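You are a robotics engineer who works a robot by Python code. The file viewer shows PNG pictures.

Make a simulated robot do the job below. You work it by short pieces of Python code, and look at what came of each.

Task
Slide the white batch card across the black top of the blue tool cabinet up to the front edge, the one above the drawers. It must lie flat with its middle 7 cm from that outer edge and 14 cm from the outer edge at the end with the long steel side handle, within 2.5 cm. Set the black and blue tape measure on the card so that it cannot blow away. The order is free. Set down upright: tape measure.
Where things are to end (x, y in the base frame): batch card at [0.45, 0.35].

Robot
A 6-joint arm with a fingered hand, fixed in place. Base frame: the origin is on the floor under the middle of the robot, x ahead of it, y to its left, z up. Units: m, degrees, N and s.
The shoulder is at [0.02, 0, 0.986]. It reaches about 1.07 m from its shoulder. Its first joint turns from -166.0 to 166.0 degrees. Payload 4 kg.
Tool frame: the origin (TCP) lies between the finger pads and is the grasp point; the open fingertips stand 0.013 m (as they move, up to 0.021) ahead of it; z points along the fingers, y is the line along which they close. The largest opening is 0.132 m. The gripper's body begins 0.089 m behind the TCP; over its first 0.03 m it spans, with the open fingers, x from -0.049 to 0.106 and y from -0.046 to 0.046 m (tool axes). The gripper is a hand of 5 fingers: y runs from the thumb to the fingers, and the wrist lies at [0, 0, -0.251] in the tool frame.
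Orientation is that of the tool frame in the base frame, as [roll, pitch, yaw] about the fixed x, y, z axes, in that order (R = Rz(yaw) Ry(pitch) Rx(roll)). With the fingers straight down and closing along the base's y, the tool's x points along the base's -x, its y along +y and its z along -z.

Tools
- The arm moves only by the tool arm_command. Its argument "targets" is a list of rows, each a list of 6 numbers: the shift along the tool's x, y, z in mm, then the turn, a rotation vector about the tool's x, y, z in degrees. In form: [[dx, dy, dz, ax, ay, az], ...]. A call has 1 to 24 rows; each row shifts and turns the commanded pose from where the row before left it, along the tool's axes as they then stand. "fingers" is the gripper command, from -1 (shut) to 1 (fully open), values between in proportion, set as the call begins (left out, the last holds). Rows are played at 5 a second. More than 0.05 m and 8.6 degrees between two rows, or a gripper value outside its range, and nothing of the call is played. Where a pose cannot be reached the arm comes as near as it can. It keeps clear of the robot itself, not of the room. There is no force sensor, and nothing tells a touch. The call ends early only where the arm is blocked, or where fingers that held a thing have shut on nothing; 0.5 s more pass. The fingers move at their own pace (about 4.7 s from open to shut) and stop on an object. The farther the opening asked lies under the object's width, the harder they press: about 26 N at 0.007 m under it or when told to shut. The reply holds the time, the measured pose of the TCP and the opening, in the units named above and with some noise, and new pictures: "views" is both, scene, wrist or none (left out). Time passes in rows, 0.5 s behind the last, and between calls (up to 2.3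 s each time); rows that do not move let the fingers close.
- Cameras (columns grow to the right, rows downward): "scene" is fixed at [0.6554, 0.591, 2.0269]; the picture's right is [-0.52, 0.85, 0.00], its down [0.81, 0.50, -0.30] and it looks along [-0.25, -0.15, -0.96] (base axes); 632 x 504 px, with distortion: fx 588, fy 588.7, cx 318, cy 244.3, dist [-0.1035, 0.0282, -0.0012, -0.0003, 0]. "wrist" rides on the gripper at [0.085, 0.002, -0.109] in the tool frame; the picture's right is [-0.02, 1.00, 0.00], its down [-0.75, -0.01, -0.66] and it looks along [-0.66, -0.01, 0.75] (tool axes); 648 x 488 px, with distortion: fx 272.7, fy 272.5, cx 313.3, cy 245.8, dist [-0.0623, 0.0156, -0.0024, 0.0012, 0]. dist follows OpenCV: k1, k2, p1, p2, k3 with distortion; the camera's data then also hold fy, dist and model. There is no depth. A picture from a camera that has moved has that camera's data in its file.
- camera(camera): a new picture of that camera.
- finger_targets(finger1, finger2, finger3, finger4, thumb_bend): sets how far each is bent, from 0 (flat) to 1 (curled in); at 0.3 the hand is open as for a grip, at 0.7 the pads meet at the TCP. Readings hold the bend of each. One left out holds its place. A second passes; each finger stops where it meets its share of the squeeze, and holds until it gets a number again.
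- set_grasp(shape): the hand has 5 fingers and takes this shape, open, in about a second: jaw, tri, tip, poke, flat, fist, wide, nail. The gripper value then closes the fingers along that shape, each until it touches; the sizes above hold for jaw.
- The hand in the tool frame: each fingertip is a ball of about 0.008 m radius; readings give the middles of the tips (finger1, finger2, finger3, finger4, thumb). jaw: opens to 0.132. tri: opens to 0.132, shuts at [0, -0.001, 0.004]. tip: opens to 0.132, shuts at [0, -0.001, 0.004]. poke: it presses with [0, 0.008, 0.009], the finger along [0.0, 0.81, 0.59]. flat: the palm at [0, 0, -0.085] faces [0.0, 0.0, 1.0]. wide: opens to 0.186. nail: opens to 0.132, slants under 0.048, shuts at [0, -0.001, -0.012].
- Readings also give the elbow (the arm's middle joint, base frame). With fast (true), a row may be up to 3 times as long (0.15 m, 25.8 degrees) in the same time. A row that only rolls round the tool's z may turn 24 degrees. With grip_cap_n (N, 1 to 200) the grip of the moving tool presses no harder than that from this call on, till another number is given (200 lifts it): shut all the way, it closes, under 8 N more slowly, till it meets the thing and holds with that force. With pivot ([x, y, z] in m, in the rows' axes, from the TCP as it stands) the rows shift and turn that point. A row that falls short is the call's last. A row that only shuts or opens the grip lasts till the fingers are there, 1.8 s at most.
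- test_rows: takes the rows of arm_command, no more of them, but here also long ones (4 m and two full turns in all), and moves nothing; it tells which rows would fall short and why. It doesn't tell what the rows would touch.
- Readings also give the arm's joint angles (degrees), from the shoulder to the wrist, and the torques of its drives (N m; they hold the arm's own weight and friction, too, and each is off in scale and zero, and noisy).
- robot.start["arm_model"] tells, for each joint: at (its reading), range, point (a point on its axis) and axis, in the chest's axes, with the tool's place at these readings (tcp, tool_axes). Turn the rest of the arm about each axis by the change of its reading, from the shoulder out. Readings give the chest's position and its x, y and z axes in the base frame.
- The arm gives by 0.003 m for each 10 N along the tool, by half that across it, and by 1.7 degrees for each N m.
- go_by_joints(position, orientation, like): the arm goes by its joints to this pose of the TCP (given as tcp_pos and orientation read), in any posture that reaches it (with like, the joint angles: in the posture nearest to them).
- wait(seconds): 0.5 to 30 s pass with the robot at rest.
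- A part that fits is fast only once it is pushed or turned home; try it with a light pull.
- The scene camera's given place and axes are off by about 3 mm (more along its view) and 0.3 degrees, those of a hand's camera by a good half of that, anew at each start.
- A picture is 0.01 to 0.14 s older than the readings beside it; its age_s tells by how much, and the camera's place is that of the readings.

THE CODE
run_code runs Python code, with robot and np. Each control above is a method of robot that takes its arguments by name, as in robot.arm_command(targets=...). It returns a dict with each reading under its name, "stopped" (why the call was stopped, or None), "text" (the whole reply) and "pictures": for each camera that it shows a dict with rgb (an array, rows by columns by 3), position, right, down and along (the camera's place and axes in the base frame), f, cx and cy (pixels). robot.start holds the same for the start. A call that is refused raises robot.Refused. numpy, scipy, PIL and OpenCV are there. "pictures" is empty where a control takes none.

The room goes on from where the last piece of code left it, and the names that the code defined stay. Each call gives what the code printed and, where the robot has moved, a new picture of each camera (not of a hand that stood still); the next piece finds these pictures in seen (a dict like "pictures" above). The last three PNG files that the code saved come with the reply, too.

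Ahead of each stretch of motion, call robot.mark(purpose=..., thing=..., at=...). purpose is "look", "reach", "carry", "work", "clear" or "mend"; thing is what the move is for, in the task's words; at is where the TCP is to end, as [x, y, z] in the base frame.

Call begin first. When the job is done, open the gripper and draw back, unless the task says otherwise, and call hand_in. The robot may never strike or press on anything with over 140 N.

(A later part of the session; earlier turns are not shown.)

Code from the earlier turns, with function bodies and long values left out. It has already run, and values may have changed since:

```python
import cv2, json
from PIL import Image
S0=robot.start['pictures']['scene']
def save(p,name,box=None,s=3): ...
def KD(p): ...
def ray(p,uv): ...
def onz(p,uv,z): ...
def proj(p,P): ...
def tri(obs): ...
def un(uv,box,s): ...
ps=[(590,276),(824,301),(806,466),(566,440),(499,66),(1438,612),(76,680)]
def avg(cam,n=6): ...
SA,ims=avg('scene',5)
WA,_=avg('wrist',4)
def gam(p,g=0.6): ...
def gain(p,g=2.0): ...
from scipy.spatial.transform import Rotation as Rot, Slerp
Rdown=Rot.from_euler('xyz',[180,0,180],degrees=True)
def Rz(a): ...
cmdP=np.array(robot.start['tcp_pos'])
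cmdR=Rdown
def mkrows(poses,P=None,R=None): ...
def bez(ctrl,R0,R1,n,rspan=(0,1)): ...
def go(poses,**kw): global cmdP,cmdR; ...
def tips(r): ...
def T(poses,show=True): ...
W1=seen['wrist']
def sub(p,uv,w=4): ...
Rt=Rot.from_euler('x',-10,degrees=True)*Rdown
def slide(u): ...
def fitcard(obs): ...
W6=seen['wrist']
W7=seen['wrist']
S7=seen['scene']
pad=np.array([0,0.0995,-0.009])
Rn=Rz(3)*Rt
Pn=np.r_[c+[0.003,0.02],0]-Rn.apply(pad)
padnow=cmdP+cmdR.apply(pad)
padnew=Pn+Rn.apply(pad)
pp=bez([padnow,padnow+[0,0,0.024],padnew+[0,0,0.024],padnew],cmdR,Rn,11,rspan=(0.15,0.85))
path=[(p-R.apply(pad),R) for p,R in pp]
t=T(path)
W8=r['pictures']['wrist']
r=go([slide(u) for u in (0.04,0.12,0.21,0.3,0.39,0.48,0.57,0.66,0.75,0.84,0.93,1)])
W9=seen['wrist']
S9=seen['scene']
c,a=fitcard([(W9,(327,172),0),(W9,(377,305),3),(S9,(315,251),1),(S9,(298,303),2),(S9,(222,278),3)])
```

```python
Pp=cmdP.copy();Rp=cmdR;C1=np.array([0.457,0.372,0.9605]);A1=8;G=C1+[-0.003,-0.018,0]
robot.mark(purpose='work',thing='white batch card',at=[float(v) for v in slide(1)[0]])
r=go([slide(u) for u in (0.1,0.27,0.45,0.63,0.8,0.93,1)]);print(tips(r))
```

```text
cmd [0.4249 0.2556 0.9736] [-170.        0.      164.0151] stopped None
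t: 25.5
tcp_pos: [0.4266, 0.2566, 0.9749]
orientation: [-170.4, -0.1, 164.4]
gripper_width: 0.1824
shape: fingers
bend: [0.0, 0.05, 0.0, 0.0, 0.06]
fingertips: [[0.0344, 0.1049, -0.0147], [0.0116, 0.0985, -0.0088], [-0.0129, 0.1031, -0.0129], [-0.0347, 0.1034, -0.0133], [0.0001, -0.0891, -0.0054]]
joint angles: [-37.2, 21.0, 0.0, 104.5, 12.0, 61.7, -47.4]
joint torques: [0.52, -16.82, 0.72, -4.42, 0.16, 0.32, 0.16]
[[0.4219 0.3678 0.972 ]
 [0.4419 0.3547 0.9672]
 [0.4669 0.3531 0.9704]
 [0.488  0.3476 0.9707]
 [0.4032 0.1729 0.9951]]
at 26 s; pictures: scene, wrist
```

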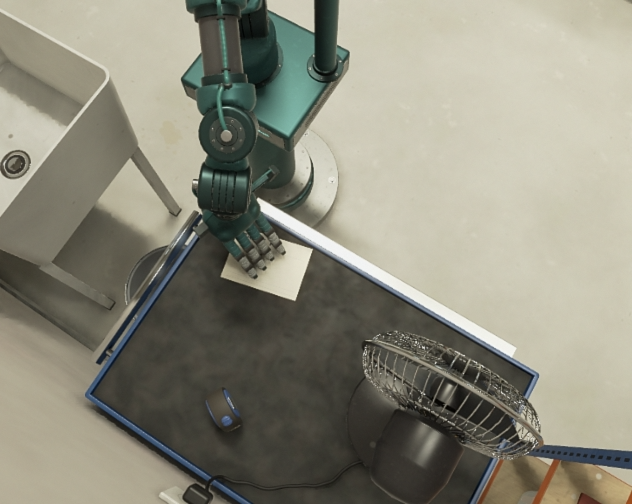

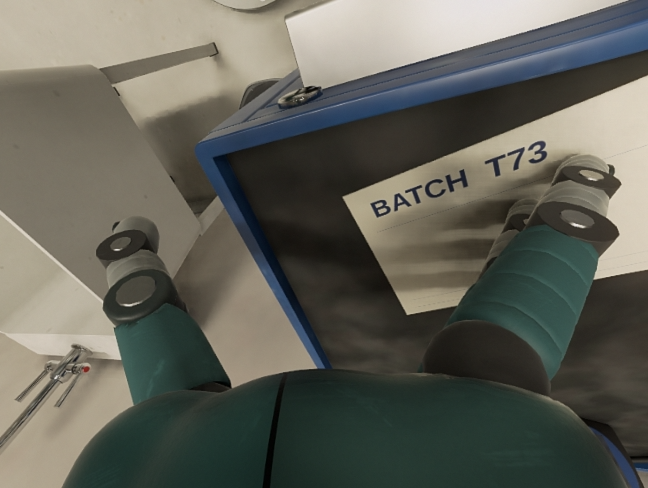

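```python
W10=seen['wrist'];S10=seen['scene']
c,a=fitcard([(W10,(343,196),0),(W10,(408,314),3),(S10,(312,248),1),(S10,(295,300),2),(S10,(220,276),3)])
print('corner',tri([(W10,(195,146)),(W9,(158,96)),(W6,(85,73)),(S0,un(ps[4],(60,170),3))]))
print('rim inner',onz(W10,(226,156),0.96),onz(W10,(640,52),0.96))
for uv in [(262,168),(690,385)]: print('tape base W1',onz(W1,un(uv,(200,335),10),0.960))
def overlay(p,box,s,curves,name,g=1.8):
    im=np.clip(p['rgb'][box[1]:box[3],box[0]:box[2]]*g,0,255).astype(np.uint8)
    im=cv2.resize(im,None,fx=s,fy=s,interpolation=cv2.INTER_CUBIC)
    for cu in curves:
        uv=(proj(p,cu)-box[:2]+.5)*s-.5
        cv2.polylines(im,[uv.round().astype(np.int32)],False,(255,0,0),1)
    Image.fromarray(im).save(name)
def tapecurves(c,ang,L=0.072,Wd=0.036,H=0.068):
    out=[];th=np.linspace(0,np.pi,20);t2=np.linspace(0,2*np.pi,40)
    for s in (-1,1):
        pr=np.array([[L/2,0]]+[[L/2*np.cos(t),H/2+H/2*np.sin(t)] for t in th]+[[-L/2,0],[L/2,0]])
        out.append(np.c_[pr[:,0],np.full(len(pr),s*(Wd/2-0.002)),pr[:,1]])
        out.append(np.c_[0.028*np.cos(t2),np.full(40,s*Wd/2),H/2+0.028*np.sin(t2)])
    return [np.array(c)+Rz(ang).apply(o) for o in out]
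TC=np.array([0.7195,0.438,0.960]);TA=61.5
cu=tapecurves(TC,TA)
overlay(SA,(190,370,260,445),12,cu,'a.png');overlay(WA,(295,330,350,380),16,cu,'b.png');overlay(W1,(200,335,290,395),10,cu,'c.png')
```

```text
[[0.4199 0.2705]
 [0.522  0.2947]
 [0.3839 0.4137]
 [0.4895 0.4386]
 [0.5239 0.2951]] 
centre [0.4542 0.3544] angle 13.553535326671557 res 0.0018836325724388286
corner (array([0.376 , 0.2095, 0.9655]), [np.float64(0.0005276822880698747), np.float64(0.0007610966243615135), np.float64(0.0017541562404481189), np.float64(0.0022468694509651275)])
rim inner [0.3863 0.2189 0.96  ] [0.3856 0.3791 0.96  ]
tape base W1 [0.6934 0.4156 0.96  ]
tape base W1 [0.7255 0.4739 0.96  ]
at 26 s; pictures: a.png, b.png, c.png
```

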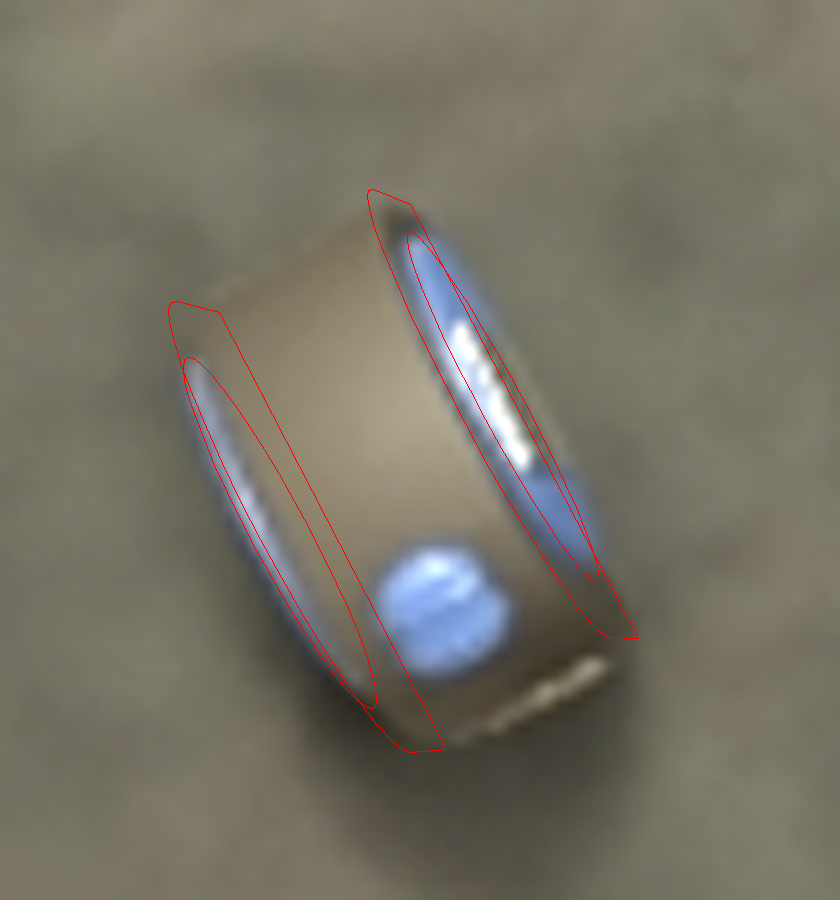

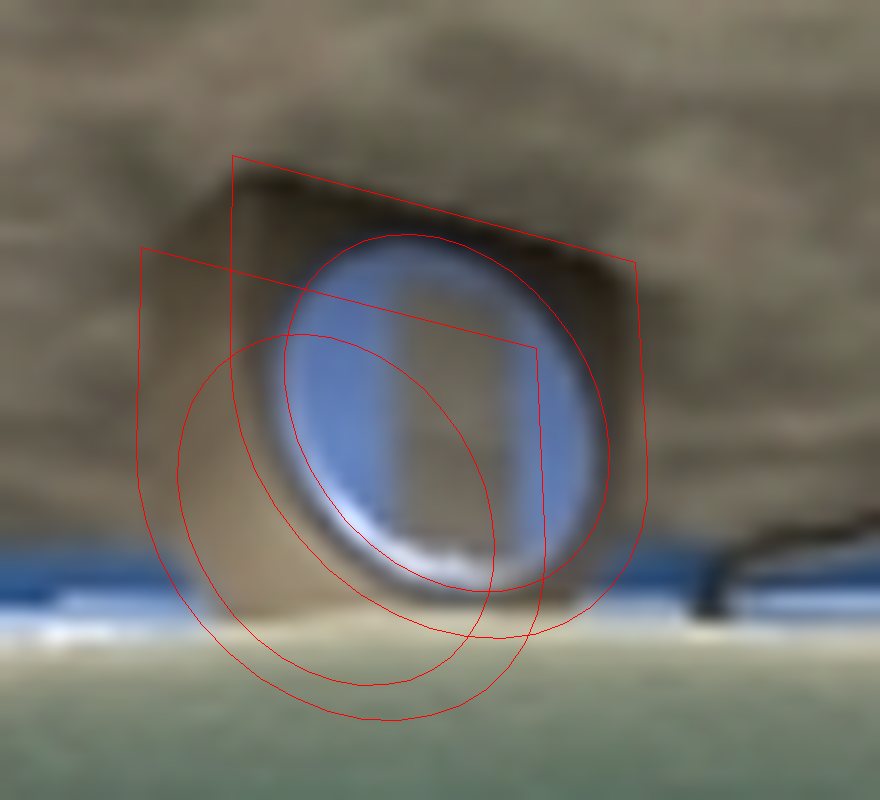

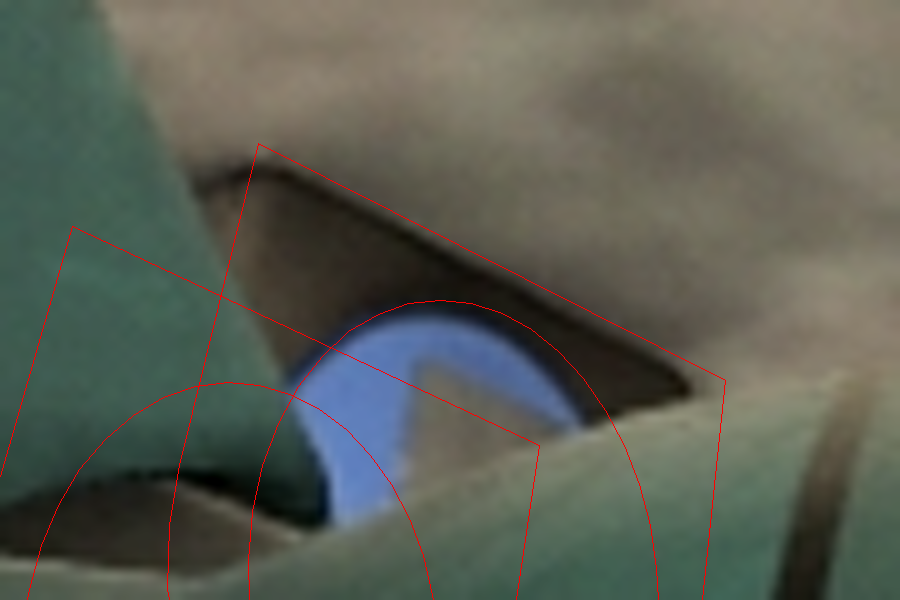

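```python
TC=np.array([0.7195,0.4378,0.960]);TA=61.5
Rg=Rz(TA)*Rdown*Rot.from_euler('y',-27,degrees=True);zg=Rg.apply([0,0,1])
Pg=TC+[0,0,0.042]+Rg.apply([0,0.002,0]);Ppre=Pg-0.06*zg
lift=[(cmdP+[0,0,0.006],cmdR),(cmdP+[0.001,0,0.016],cmdR),(cmdP+[0.004,0.001,0.028],cmdR)]
P1=lift[-1][0]
path=bez([P1,P1+[0.05,0.01,0.07],Ppre-0.04*zg+[-0.05,-0.02,0],Ppre],cmdR,Rg,18,rspan=(0,0.95))
rw=np.array(mkrows(lift+path));print(np.linalg.norm(rw[:,:3],axis=1).max(),np.linalg.norm(rw[:,3:],axis=1).max())
pts=np.array([[0.035,0.1,-0.009],[-0.035,0.1,-0.009],[0.012,0.06,0.005],[-0.012,0.06,0.005],[0,-0.06,0.003]])
for p,R in path:
    w=p+R.apply(pts);print(p,w[:,2].min().round(3),w[:,1].max().round(3))
t=T(lift+path+[(Pg,Rg),(Pg+[0,0,0.02],Rg),([0.454,0.354,1.002],Rg)]);assert 'every row' in t['text']
robot.mark(purpose='clear',thing='white batch card',at=[float(v) for v in P1])
r=go(lift)
robot.mark(purpose='reach',thing='black and blue tape measure',at=[float(v) for v in Pg])
r=go(path,fingers=0.0);print(tips(r))
```

```text
28.13420171878953 7.364982738802163
[0.4307 0.257  1.004 ] 0.989 0.363
[0.4362 0.2584 1.0105] 0.996 0.364
[0.4455 0.2618 1.0196] 1.006 0.366
[0.4588 0.2675 1.0298] 1.017 0.371
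[0.4755 0.2756 1.0399] 1.029 0.376
[0.4951 0.2859 1.0491] 1.039 0.389
[0.5167 0.2981 1.0569] 1.048 0.403
[0.5397 0.3115 1.0633] 1.055 0.417
[0.5635 0.3259 1.0681] 1.061 0.43
[0.5873 0.3405 1.0713] 1.064 0.442
[0.6105 0.3551 1.0728] 1.065 0.452
[0.6325 0.369  1.0726] 1.065 0.461
[0.6526 0.3819 1.071 ] 1.063 0.468
[0.6703 0.3931 1.0681] 1.059 0.474
[0.6848 0.4024 1.0643] 1.055 0.478
[0.6957 0.4092 1.0602] 1.05 0.482
[0.7024 0.4134 1.0568] 1.047 0.485
[0.7047 0.4148 1.0555] 1.046 0.486
every row is in reach
cmd [0.4289 0.2566 1.0016] [-170.        0.      164.0151] stopped None
t: 26.5
tcp_pos: [0.43, 0.2561, 1.0025]
orientation: [-170.2, 0.0, 164.5]
gripper_width: 0.1824
shape: fingers
bend: [0.0, 0.07, 0.0, 0.0, 0.06]
fingertips: [[0.0344, 0.1049, -0.0147], [0.0115, 0.0979, -0.0078], [-0.0129, 0.1031, -0.0129], [-0.0354, 0.1031, -0.0144], [0.0001, -0.0891, -0.0054]]
joint angles: [-37.5, 19.9, 0.0, 101.5, 14.3, 66.0, -49.7]
joint torques: [-0.58, -16.97, 0.55, -5.64, 0.14, 0.35, 0.09]
cmd [0.7047 0.4148 1.0555] [-180.    27.  -118.5] stopped None
t: 30.5
tcp_pos: [0.7057, 0.4147, 1.0542]
orientation: [179.9, 27.1, -118.7]
gripper_width: 0.0662
shape: tri
bend: [0.01, 0.5, 0.5, 0.01, 0.5]
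fingertips: [[0.0351, 0.1025, -0.0137], [0.013, 0.0402, 0.0051], [-0.012, 0.041, 0.0051], [-0.0354, 0.1024, -0.0111], [0.0001, -0.043, 0.0024]]
joint angles: [-22.6, 46.8, 0.0, 48.1, -33.7, 59.0, -95.8]
joint torques: [0.49, -28.06, 0.82, -6.43, -0.08, -0.63, 0.11]
[[0.5978 0.431  1.0506]
 [0.666  0.4259 1.0438]
 [0.676  0.4458 1.0552]
 [0.6286 0.487  1.0804]
 [0.7439 0.395  1.052 ]]
at 31 s; pictures: scene, wrist
```

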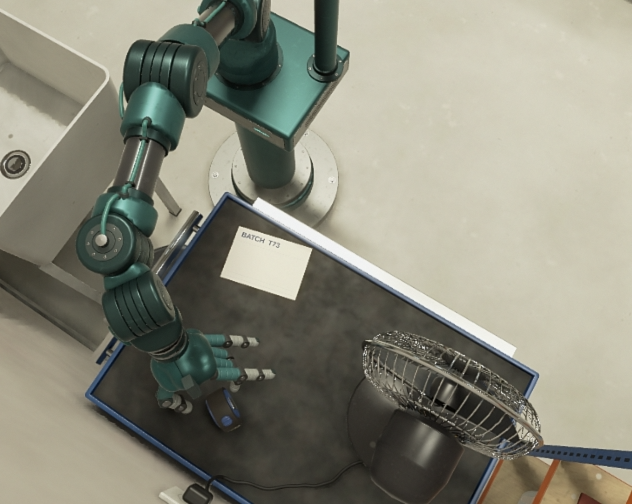

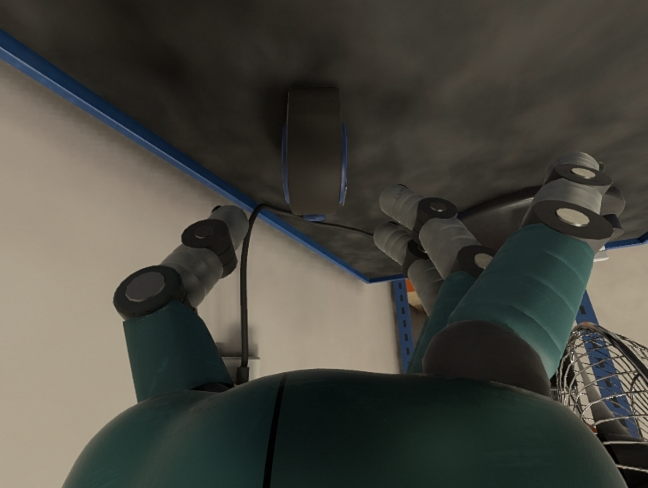

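```python
W11=seen['wrist'];S11=seen['scene']
c,a=fitcard([(S11,(239,226),0),(S11,(312,248),1),(S11,(295,300),2),(S11,(220,276),3)])
cu=tapecurves(TC,TA,L=0.069)
overlay(W11,(210,60,430,270),5,cu,'a.png',2.2)
save(S11,'b.png',(190,180,350,330),6)
```

```text
[[0.4218 0.2695]
 [0.3844 0.4119]
 [0.4886 0.4377]
 [0.5239 0.2942]] 
centre [0.4547 0.3533] angle 14.098888606300902 res 0.001291814904123778
at 31 s; pictures: a.png, b.png
```

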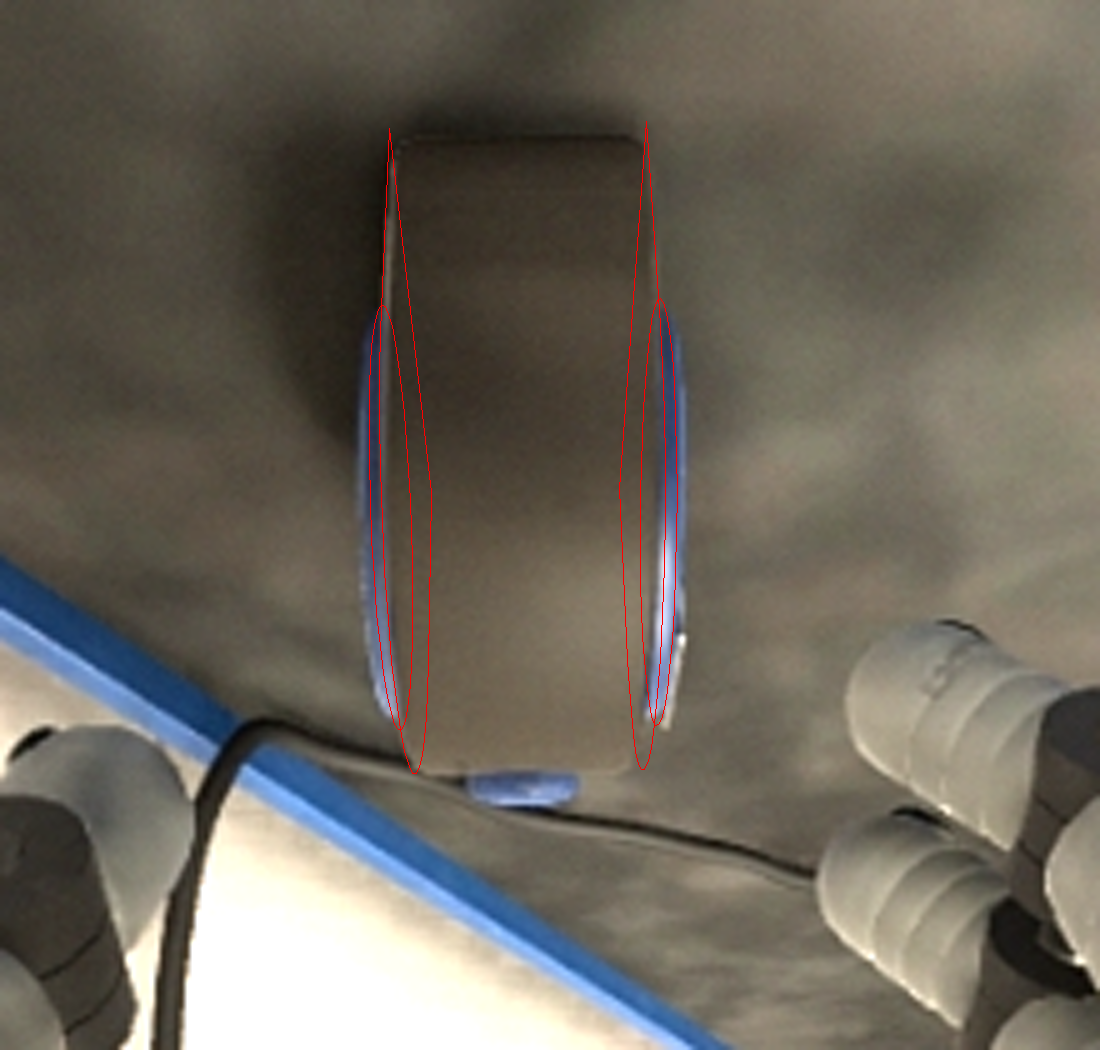

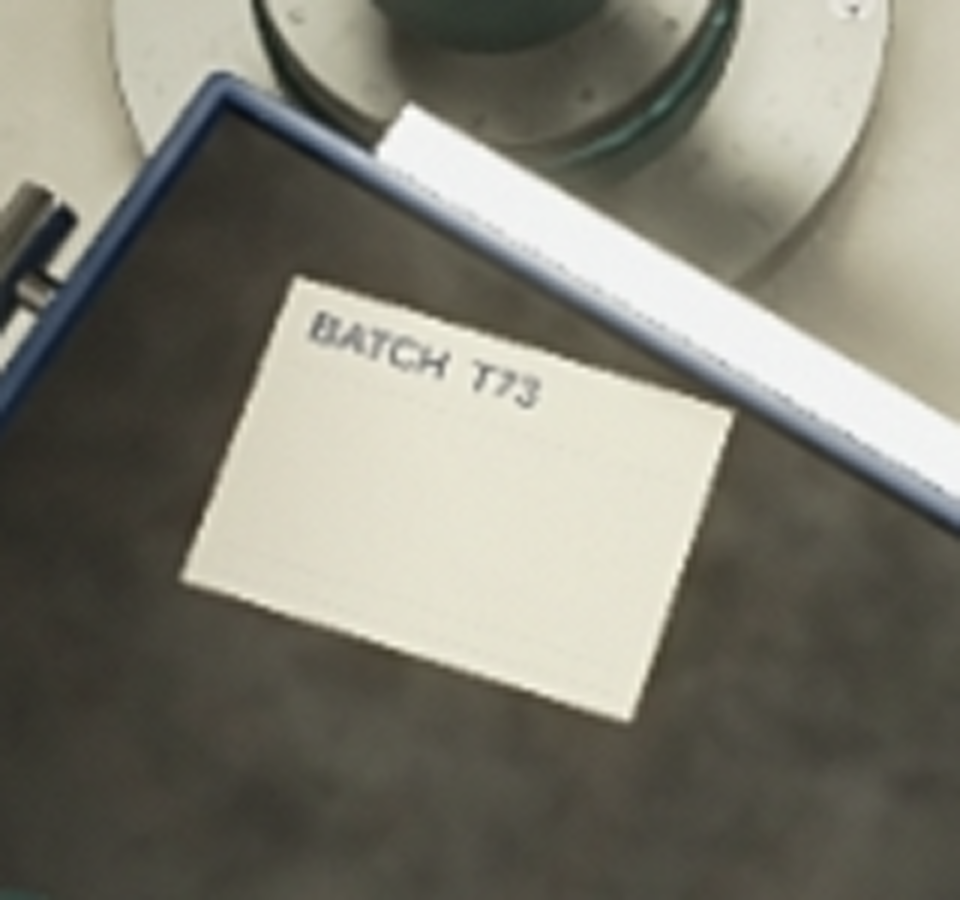

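```python
Pg=TC+[0,0,0.039]-0.004*zg+Rg.apply([0,0.001,0])
robot.mark(purpose='reach',thing='black and blue tape measure',at=[float(v) for v in Pg])
r=go(bez([cmdP,Pg],cmdR,Rg,6))
r=go([(Pg,Rg)],fingers=-1);print(tips(r))
```

```text
cmd [0.7178 0.4367 1.0026] [-180.    27.  -118.5] stopped None
t: 32.1
tcp_pos: [0.7194, 0.437, 1.002]
orientation: [179.9, 27.1, -118.7]
gripper_width: 0.0662
shape: tri
bend: [0.01, 0.5, 0.5, 0.01, 0.5]
fingertips: [[0.0351, 0.1031, -0.0123], [0.013, 0.0402, 0.0051], [-0.012, 0.041, 0.0051], [-0.0354, 0.1024, -0.0111], [0.0001, -0.043, 0.0024]]
joint angles: [-24.4, 50.7, 0.0, 48.7, -28.7, 55.0, -99.8]
joint torques: [-0.45, -29.49, 0.5, -6.5, -0.08, -0.74, 0.14]
cmd [0.7178 0.4367 1.0026] [-180.    27.  -118.5] stopped None
t: 34.7
tcp_pos: [0.7194, 0.437, 1.0017]
orientation: [179.9, 27.1, -118.7]
gripper_width: 0.0275
shape: tri
bend: [0.13, 0.62, 0.63, 0.14, 0.62]
fingertips: [[0.0351, 0.0903, -0.0026], [0.0124, 0.0212, 0.0046], [-0.0122, 0.02, 0.0045], [-0.0348, 0.0901, -0.0017], [0.0001, -0.0234, 0.0027]]
joint angles: [-24.4, 50.7, 0.0, 48.7, -28.7, 54.9, -99.7]
joint torques: [0.03, -29.64, 0.75, -7.2, -0.18, -0.89, 0.19]
[[0.6246 0.4519 0.9882]
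 [0.6965 0.4393 0.992 ]
 [0.708  0.4579 1.0033]
 [0.6548 0.5067 1.0192]
 [0.7405 0.4268 0.9992]]
at 35 s; pictures: scene, wrist
```

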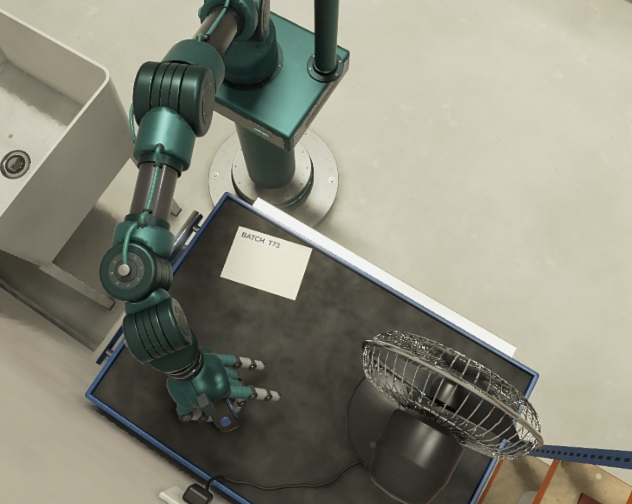

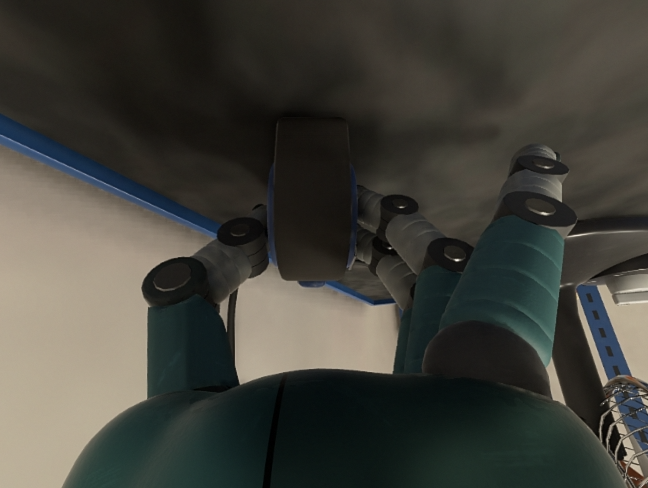

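```python
W12=seen['wrist']
Pd=Pg+np.r_[c-TC[:2],0.0]
path=bez([Pg,Pg+[-0.005,-0.003,0.075],Pd+[0.01,0.003,0.085],Pd+[0,0,0.012]],Rg,Rg,16)
t=T(path+[(Pd,Rg),(Pd-0.11*zg,Rg)]);assert 'every row' in t['text']
robot.mark(purpose='carry',thing='black and blue tape measure',at=[float(v) for v in Pd])
r=go(path,views='wrist');print(tips(r));W13=r['pictures']['wrist']
im=np.hstack([W12['rgb'][90:310,220:420],W13['rgb'][90:310,220:420]])
save(gain({'rgb':im},2.0),'a.png',None,3)
```

```text
every row is in reach
cmd [0.4529 0.3522 1.0146] [-180.    27.  -118.5] stopped None
t: 38.2
tcp_pos: [0.4559, 0.3512, 1.0153]
orientation: [-180.0, 27.2, -118.7]
gripper_width: 0.0275
shape: tri
bend: [0.26, 0.62, 0.63, 0.22, 0.62]
fingertips: [[0.0354, 0.0779, 0.0032], [0.0124, 0.0212, 0.0046], [-0.0122, 0.02, 0.0045], [-0.0353, 0.0818, 0.0026], [0.0001, -0.0234, 0.0027]]
joint angles: [-30.7, 13.7, 0.0, 113.0, -15.4, 28.6, -110.3]
joint torques: [0.13, -16.54, 0.46, -6.91, -0.53, -0.82, 0.12]
[[0.3732 0.3623 0.9963]
 [0.433  0.3536 1.0055]
 [0.4446 0.3721 1.0169]
 [0.3998 0.4191 1.0291]
 [0.477  0.341  1.0129]]
at 38 s; pictures: scene, wrist, a.png
```

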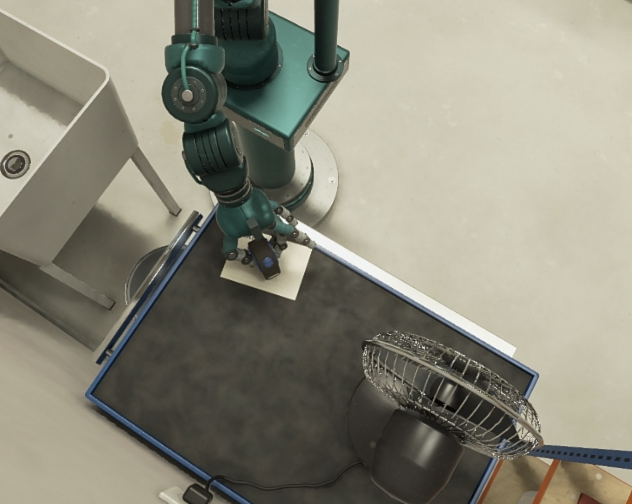

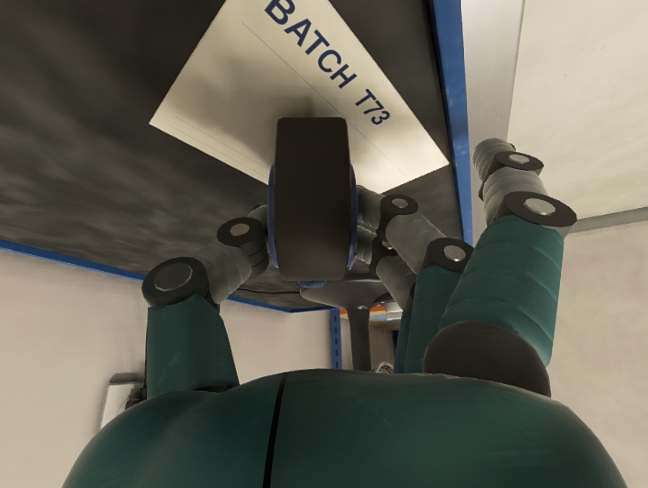

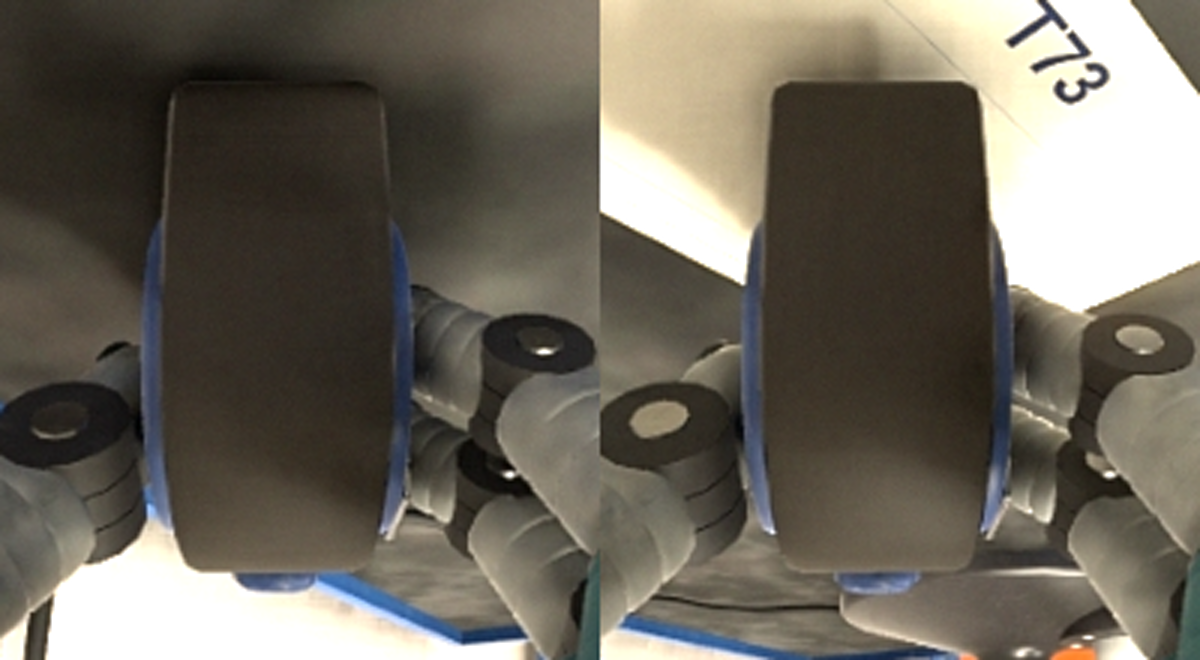

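```python
Pd=np.array([0.4525,0.3528,1.001])
robot.mark(purpose='carry',thing='black and blue tape measure',at=[float(v) for v in Pd])
r=go(bez([cmdP,Pd],Rg,Rg,5));print(tips(r))
```

```text
cmd [0.4525 0.3528 1.001 ] [-180.    27.  -118.5] stopped None
t: 39.5
tcp_pos: [0.4536, 0.351, 1.0021]
orientation: [179.9, 27.2, -118.7]
gripper_width: 0.0275
shape: tri
bend: [0.26, 0.63, 0.63, 0.22, 0.62]
fingertips: [[0.0354, 0.0779, 0.0032], [0.0124, 0.0212, 0.0046], [-0.0122, 0.02, 0.0045], [-0.0353, 0.0818, 0.0026], [0.0001, -0.0234, 0.0027]]
joint angles: [-30.7, 14.5, 0.0, 114.3, -15.2, 26.6, -110.9]
joint torques: [0.24, -14.82, 0.58, -5.87, -0.34, -0.53, 0.16]
[[0.3708 0.362  0.9832]
 [0.4307 0.3533 0.9924]
 [0.4422 0.3719 1.0037]
 [0.3975 0.4188 1.0161]
 [0.4747 0.3408 0.9996]]
at 40 s; pictures: scene, wrist
```

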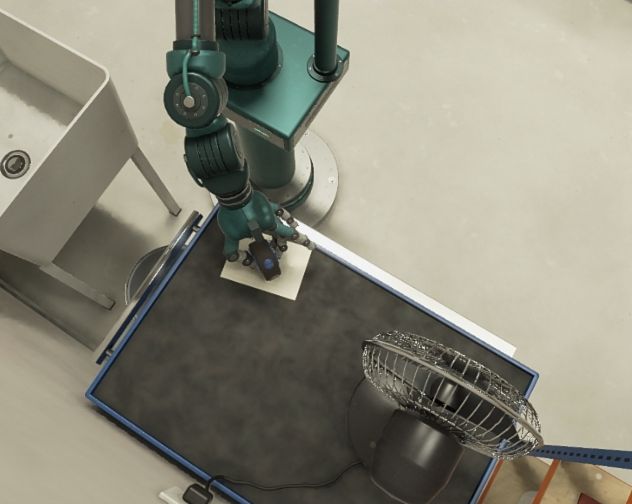

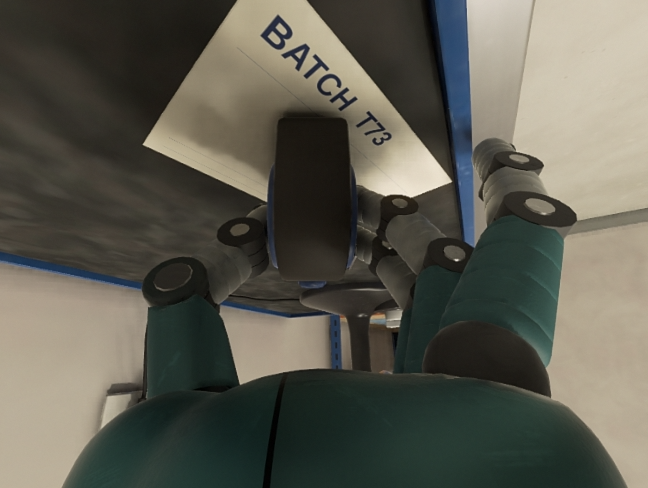

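```python
Pe=Pd-0.16*zg
path=bez([Pd,Pe],Rg,Rg,10)
t=T(path);assert 'every row' in t['text']
robot.mark(purpose='clear',thing='black and blue tape measure',at=[float(v) for v in Pe])
r=go([(Pd,Rg)],fingers=0.0)
assert r['gripper_width']>0.055
r=go(path,fingers=1.0)
```

```text
every row is in reach
cmd [0.4525 0.3528 1.001 ] [-180.    27.  -118.5] stopped None
t: 41.3
tcp_pos: [0.454, 0.352, 0.9997]
orientation: [179.9, 27.2, -118.7]
gripper_width: 0.0647
shape: tri
bend: [0.02, 0.5, 0.5, 0.02, 0.5]
fingertips: [[0.0352, 0.1017, -0.0117], [0.012, 0.0412, 0.0048], [-0.0117, 0.0404, 0.0044], [-0.0351, 0.1005, -0.0105], [-0.0001, -0.0427, 0.0028]]
joint angles: [-30.8, 14.5, 0.0, 114.4, -15.1, 26.5, -110.9]
joint torques: [0.08, -15.5, 0.47, -5.92, -0.39, -0.6, 0.16]
cmd [0.4178 0.289  1.1436] [-180.    27.  -118.5] stopped None
t: 43.7
tcp_pos: [0.418, 0.289, 1.1429]
orientation: [-180.0, 27.2, -118.7]
gripper_width: 0.1315
shape: tri
bend: [0.01, 0.3, 0.3, 0.02, 0.24]
fingertips: [[0.0352, 0.1017, -0.0117], [0.0125, 0.074, 0.005], [-0.0118, 0.073, 0.0047], [-0.035, 0.101, -0.0096], [0.0, -0.0759, 0.0027]]
joint angles: [-23.7, 0.7, 0.0, 107.7, -24.2, 46.9, -106.4]
joint torques: [0.53, -10.08, 0.48, -6.81, -0.34, -0.52, 0.24]
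at 44 s; pictures: scene, wrist
```

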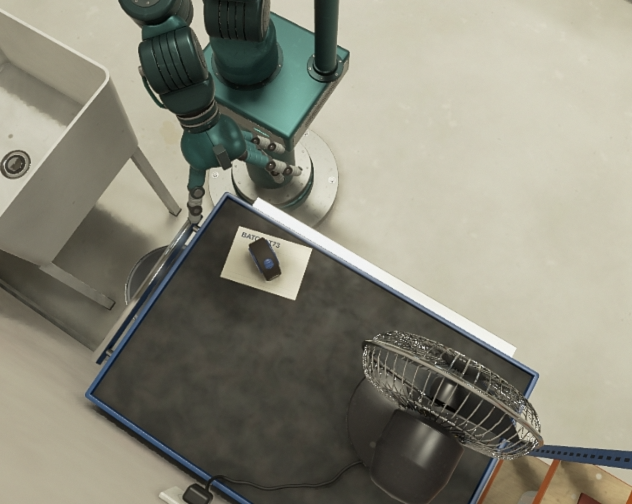

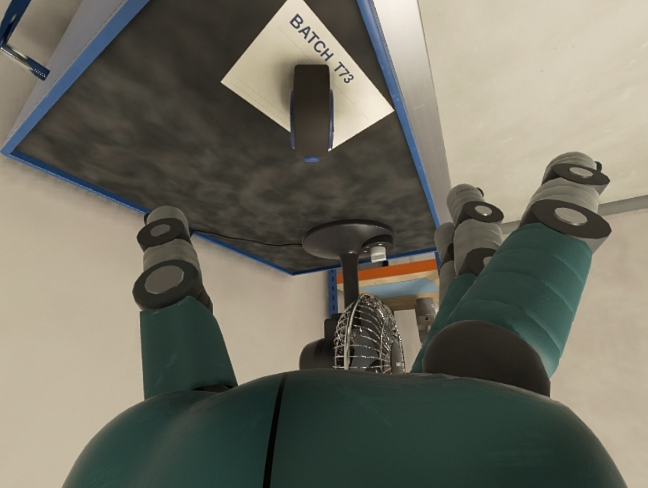

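```python
SF,_=avg('scene',3);WF,_=avg('wrist',3)
c,a=fitcard([(SF,(239,226),0),(SF,(312,248),1),(SF,(295,300),2),(SF,(220,276),3)])
print('from edges',c-[0.376,0.2095])
print(tri([(SF,sub(SF,(312,248),3)),(WF,sub(WF,(394,110),3))]),tri([(SF,sub(SF,(220,276),3)),(WF,sub(WF,(220,82),3))]))
save(SF,'a.png',(190,180,350,330),6)
overlay(WF,(200,0,440,190),5,tapecurves([0.4545,0.3525,0.9605],TA,L=0.069),'b.png',1.2)
d=np.abs(SF['rgb'].astype(float)-SA['rgb']).mean(2);Image.fromarray(np.clip(d*4,0,255).astype(np.uint8)).save('d.png')
```

```text
None
None
[[0.4218 0.2695]
 [0.3844 0.4119]
 [0.4885 0.4378]
 [0.524  0.2943]] 
centre [0.4546 0.3534] angle 14.131549123464971 res 0.001290612218319248
from edges [0.0786 0.1439]
(array([0.3856, 0.4116, 0.9606]), [np.float64(0.0012237068372288014), np.float64(0.0012237068372288457)]) (array([0.524 , 0.2936, 0.959 ]), [np.float64(0.00037441190521450145), np.float64(0.00037441190521441916)])
at 44 s; pictures: a.png, b.png, d.png
```

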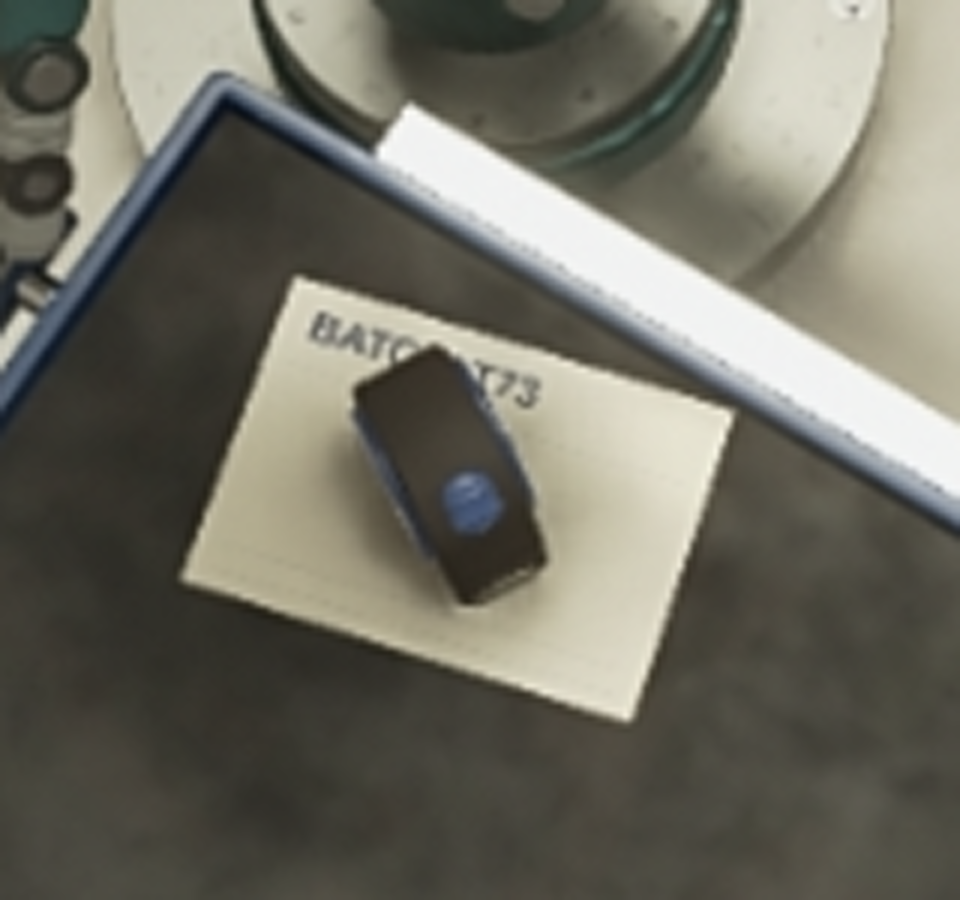

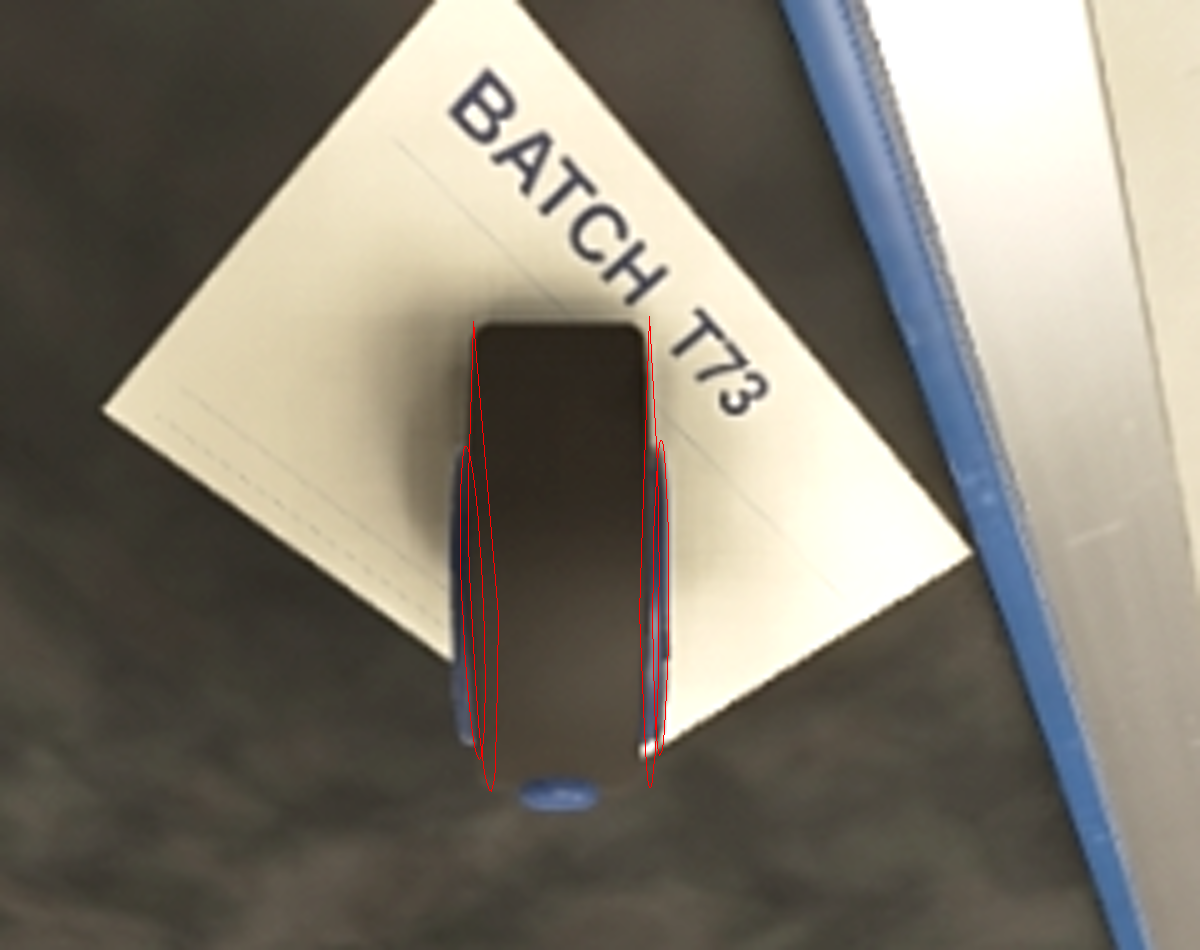

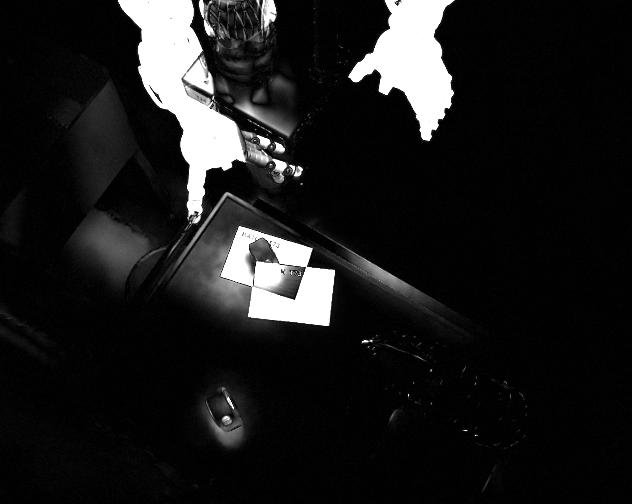

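Request:
hand_in()

```text
Handed in.
```

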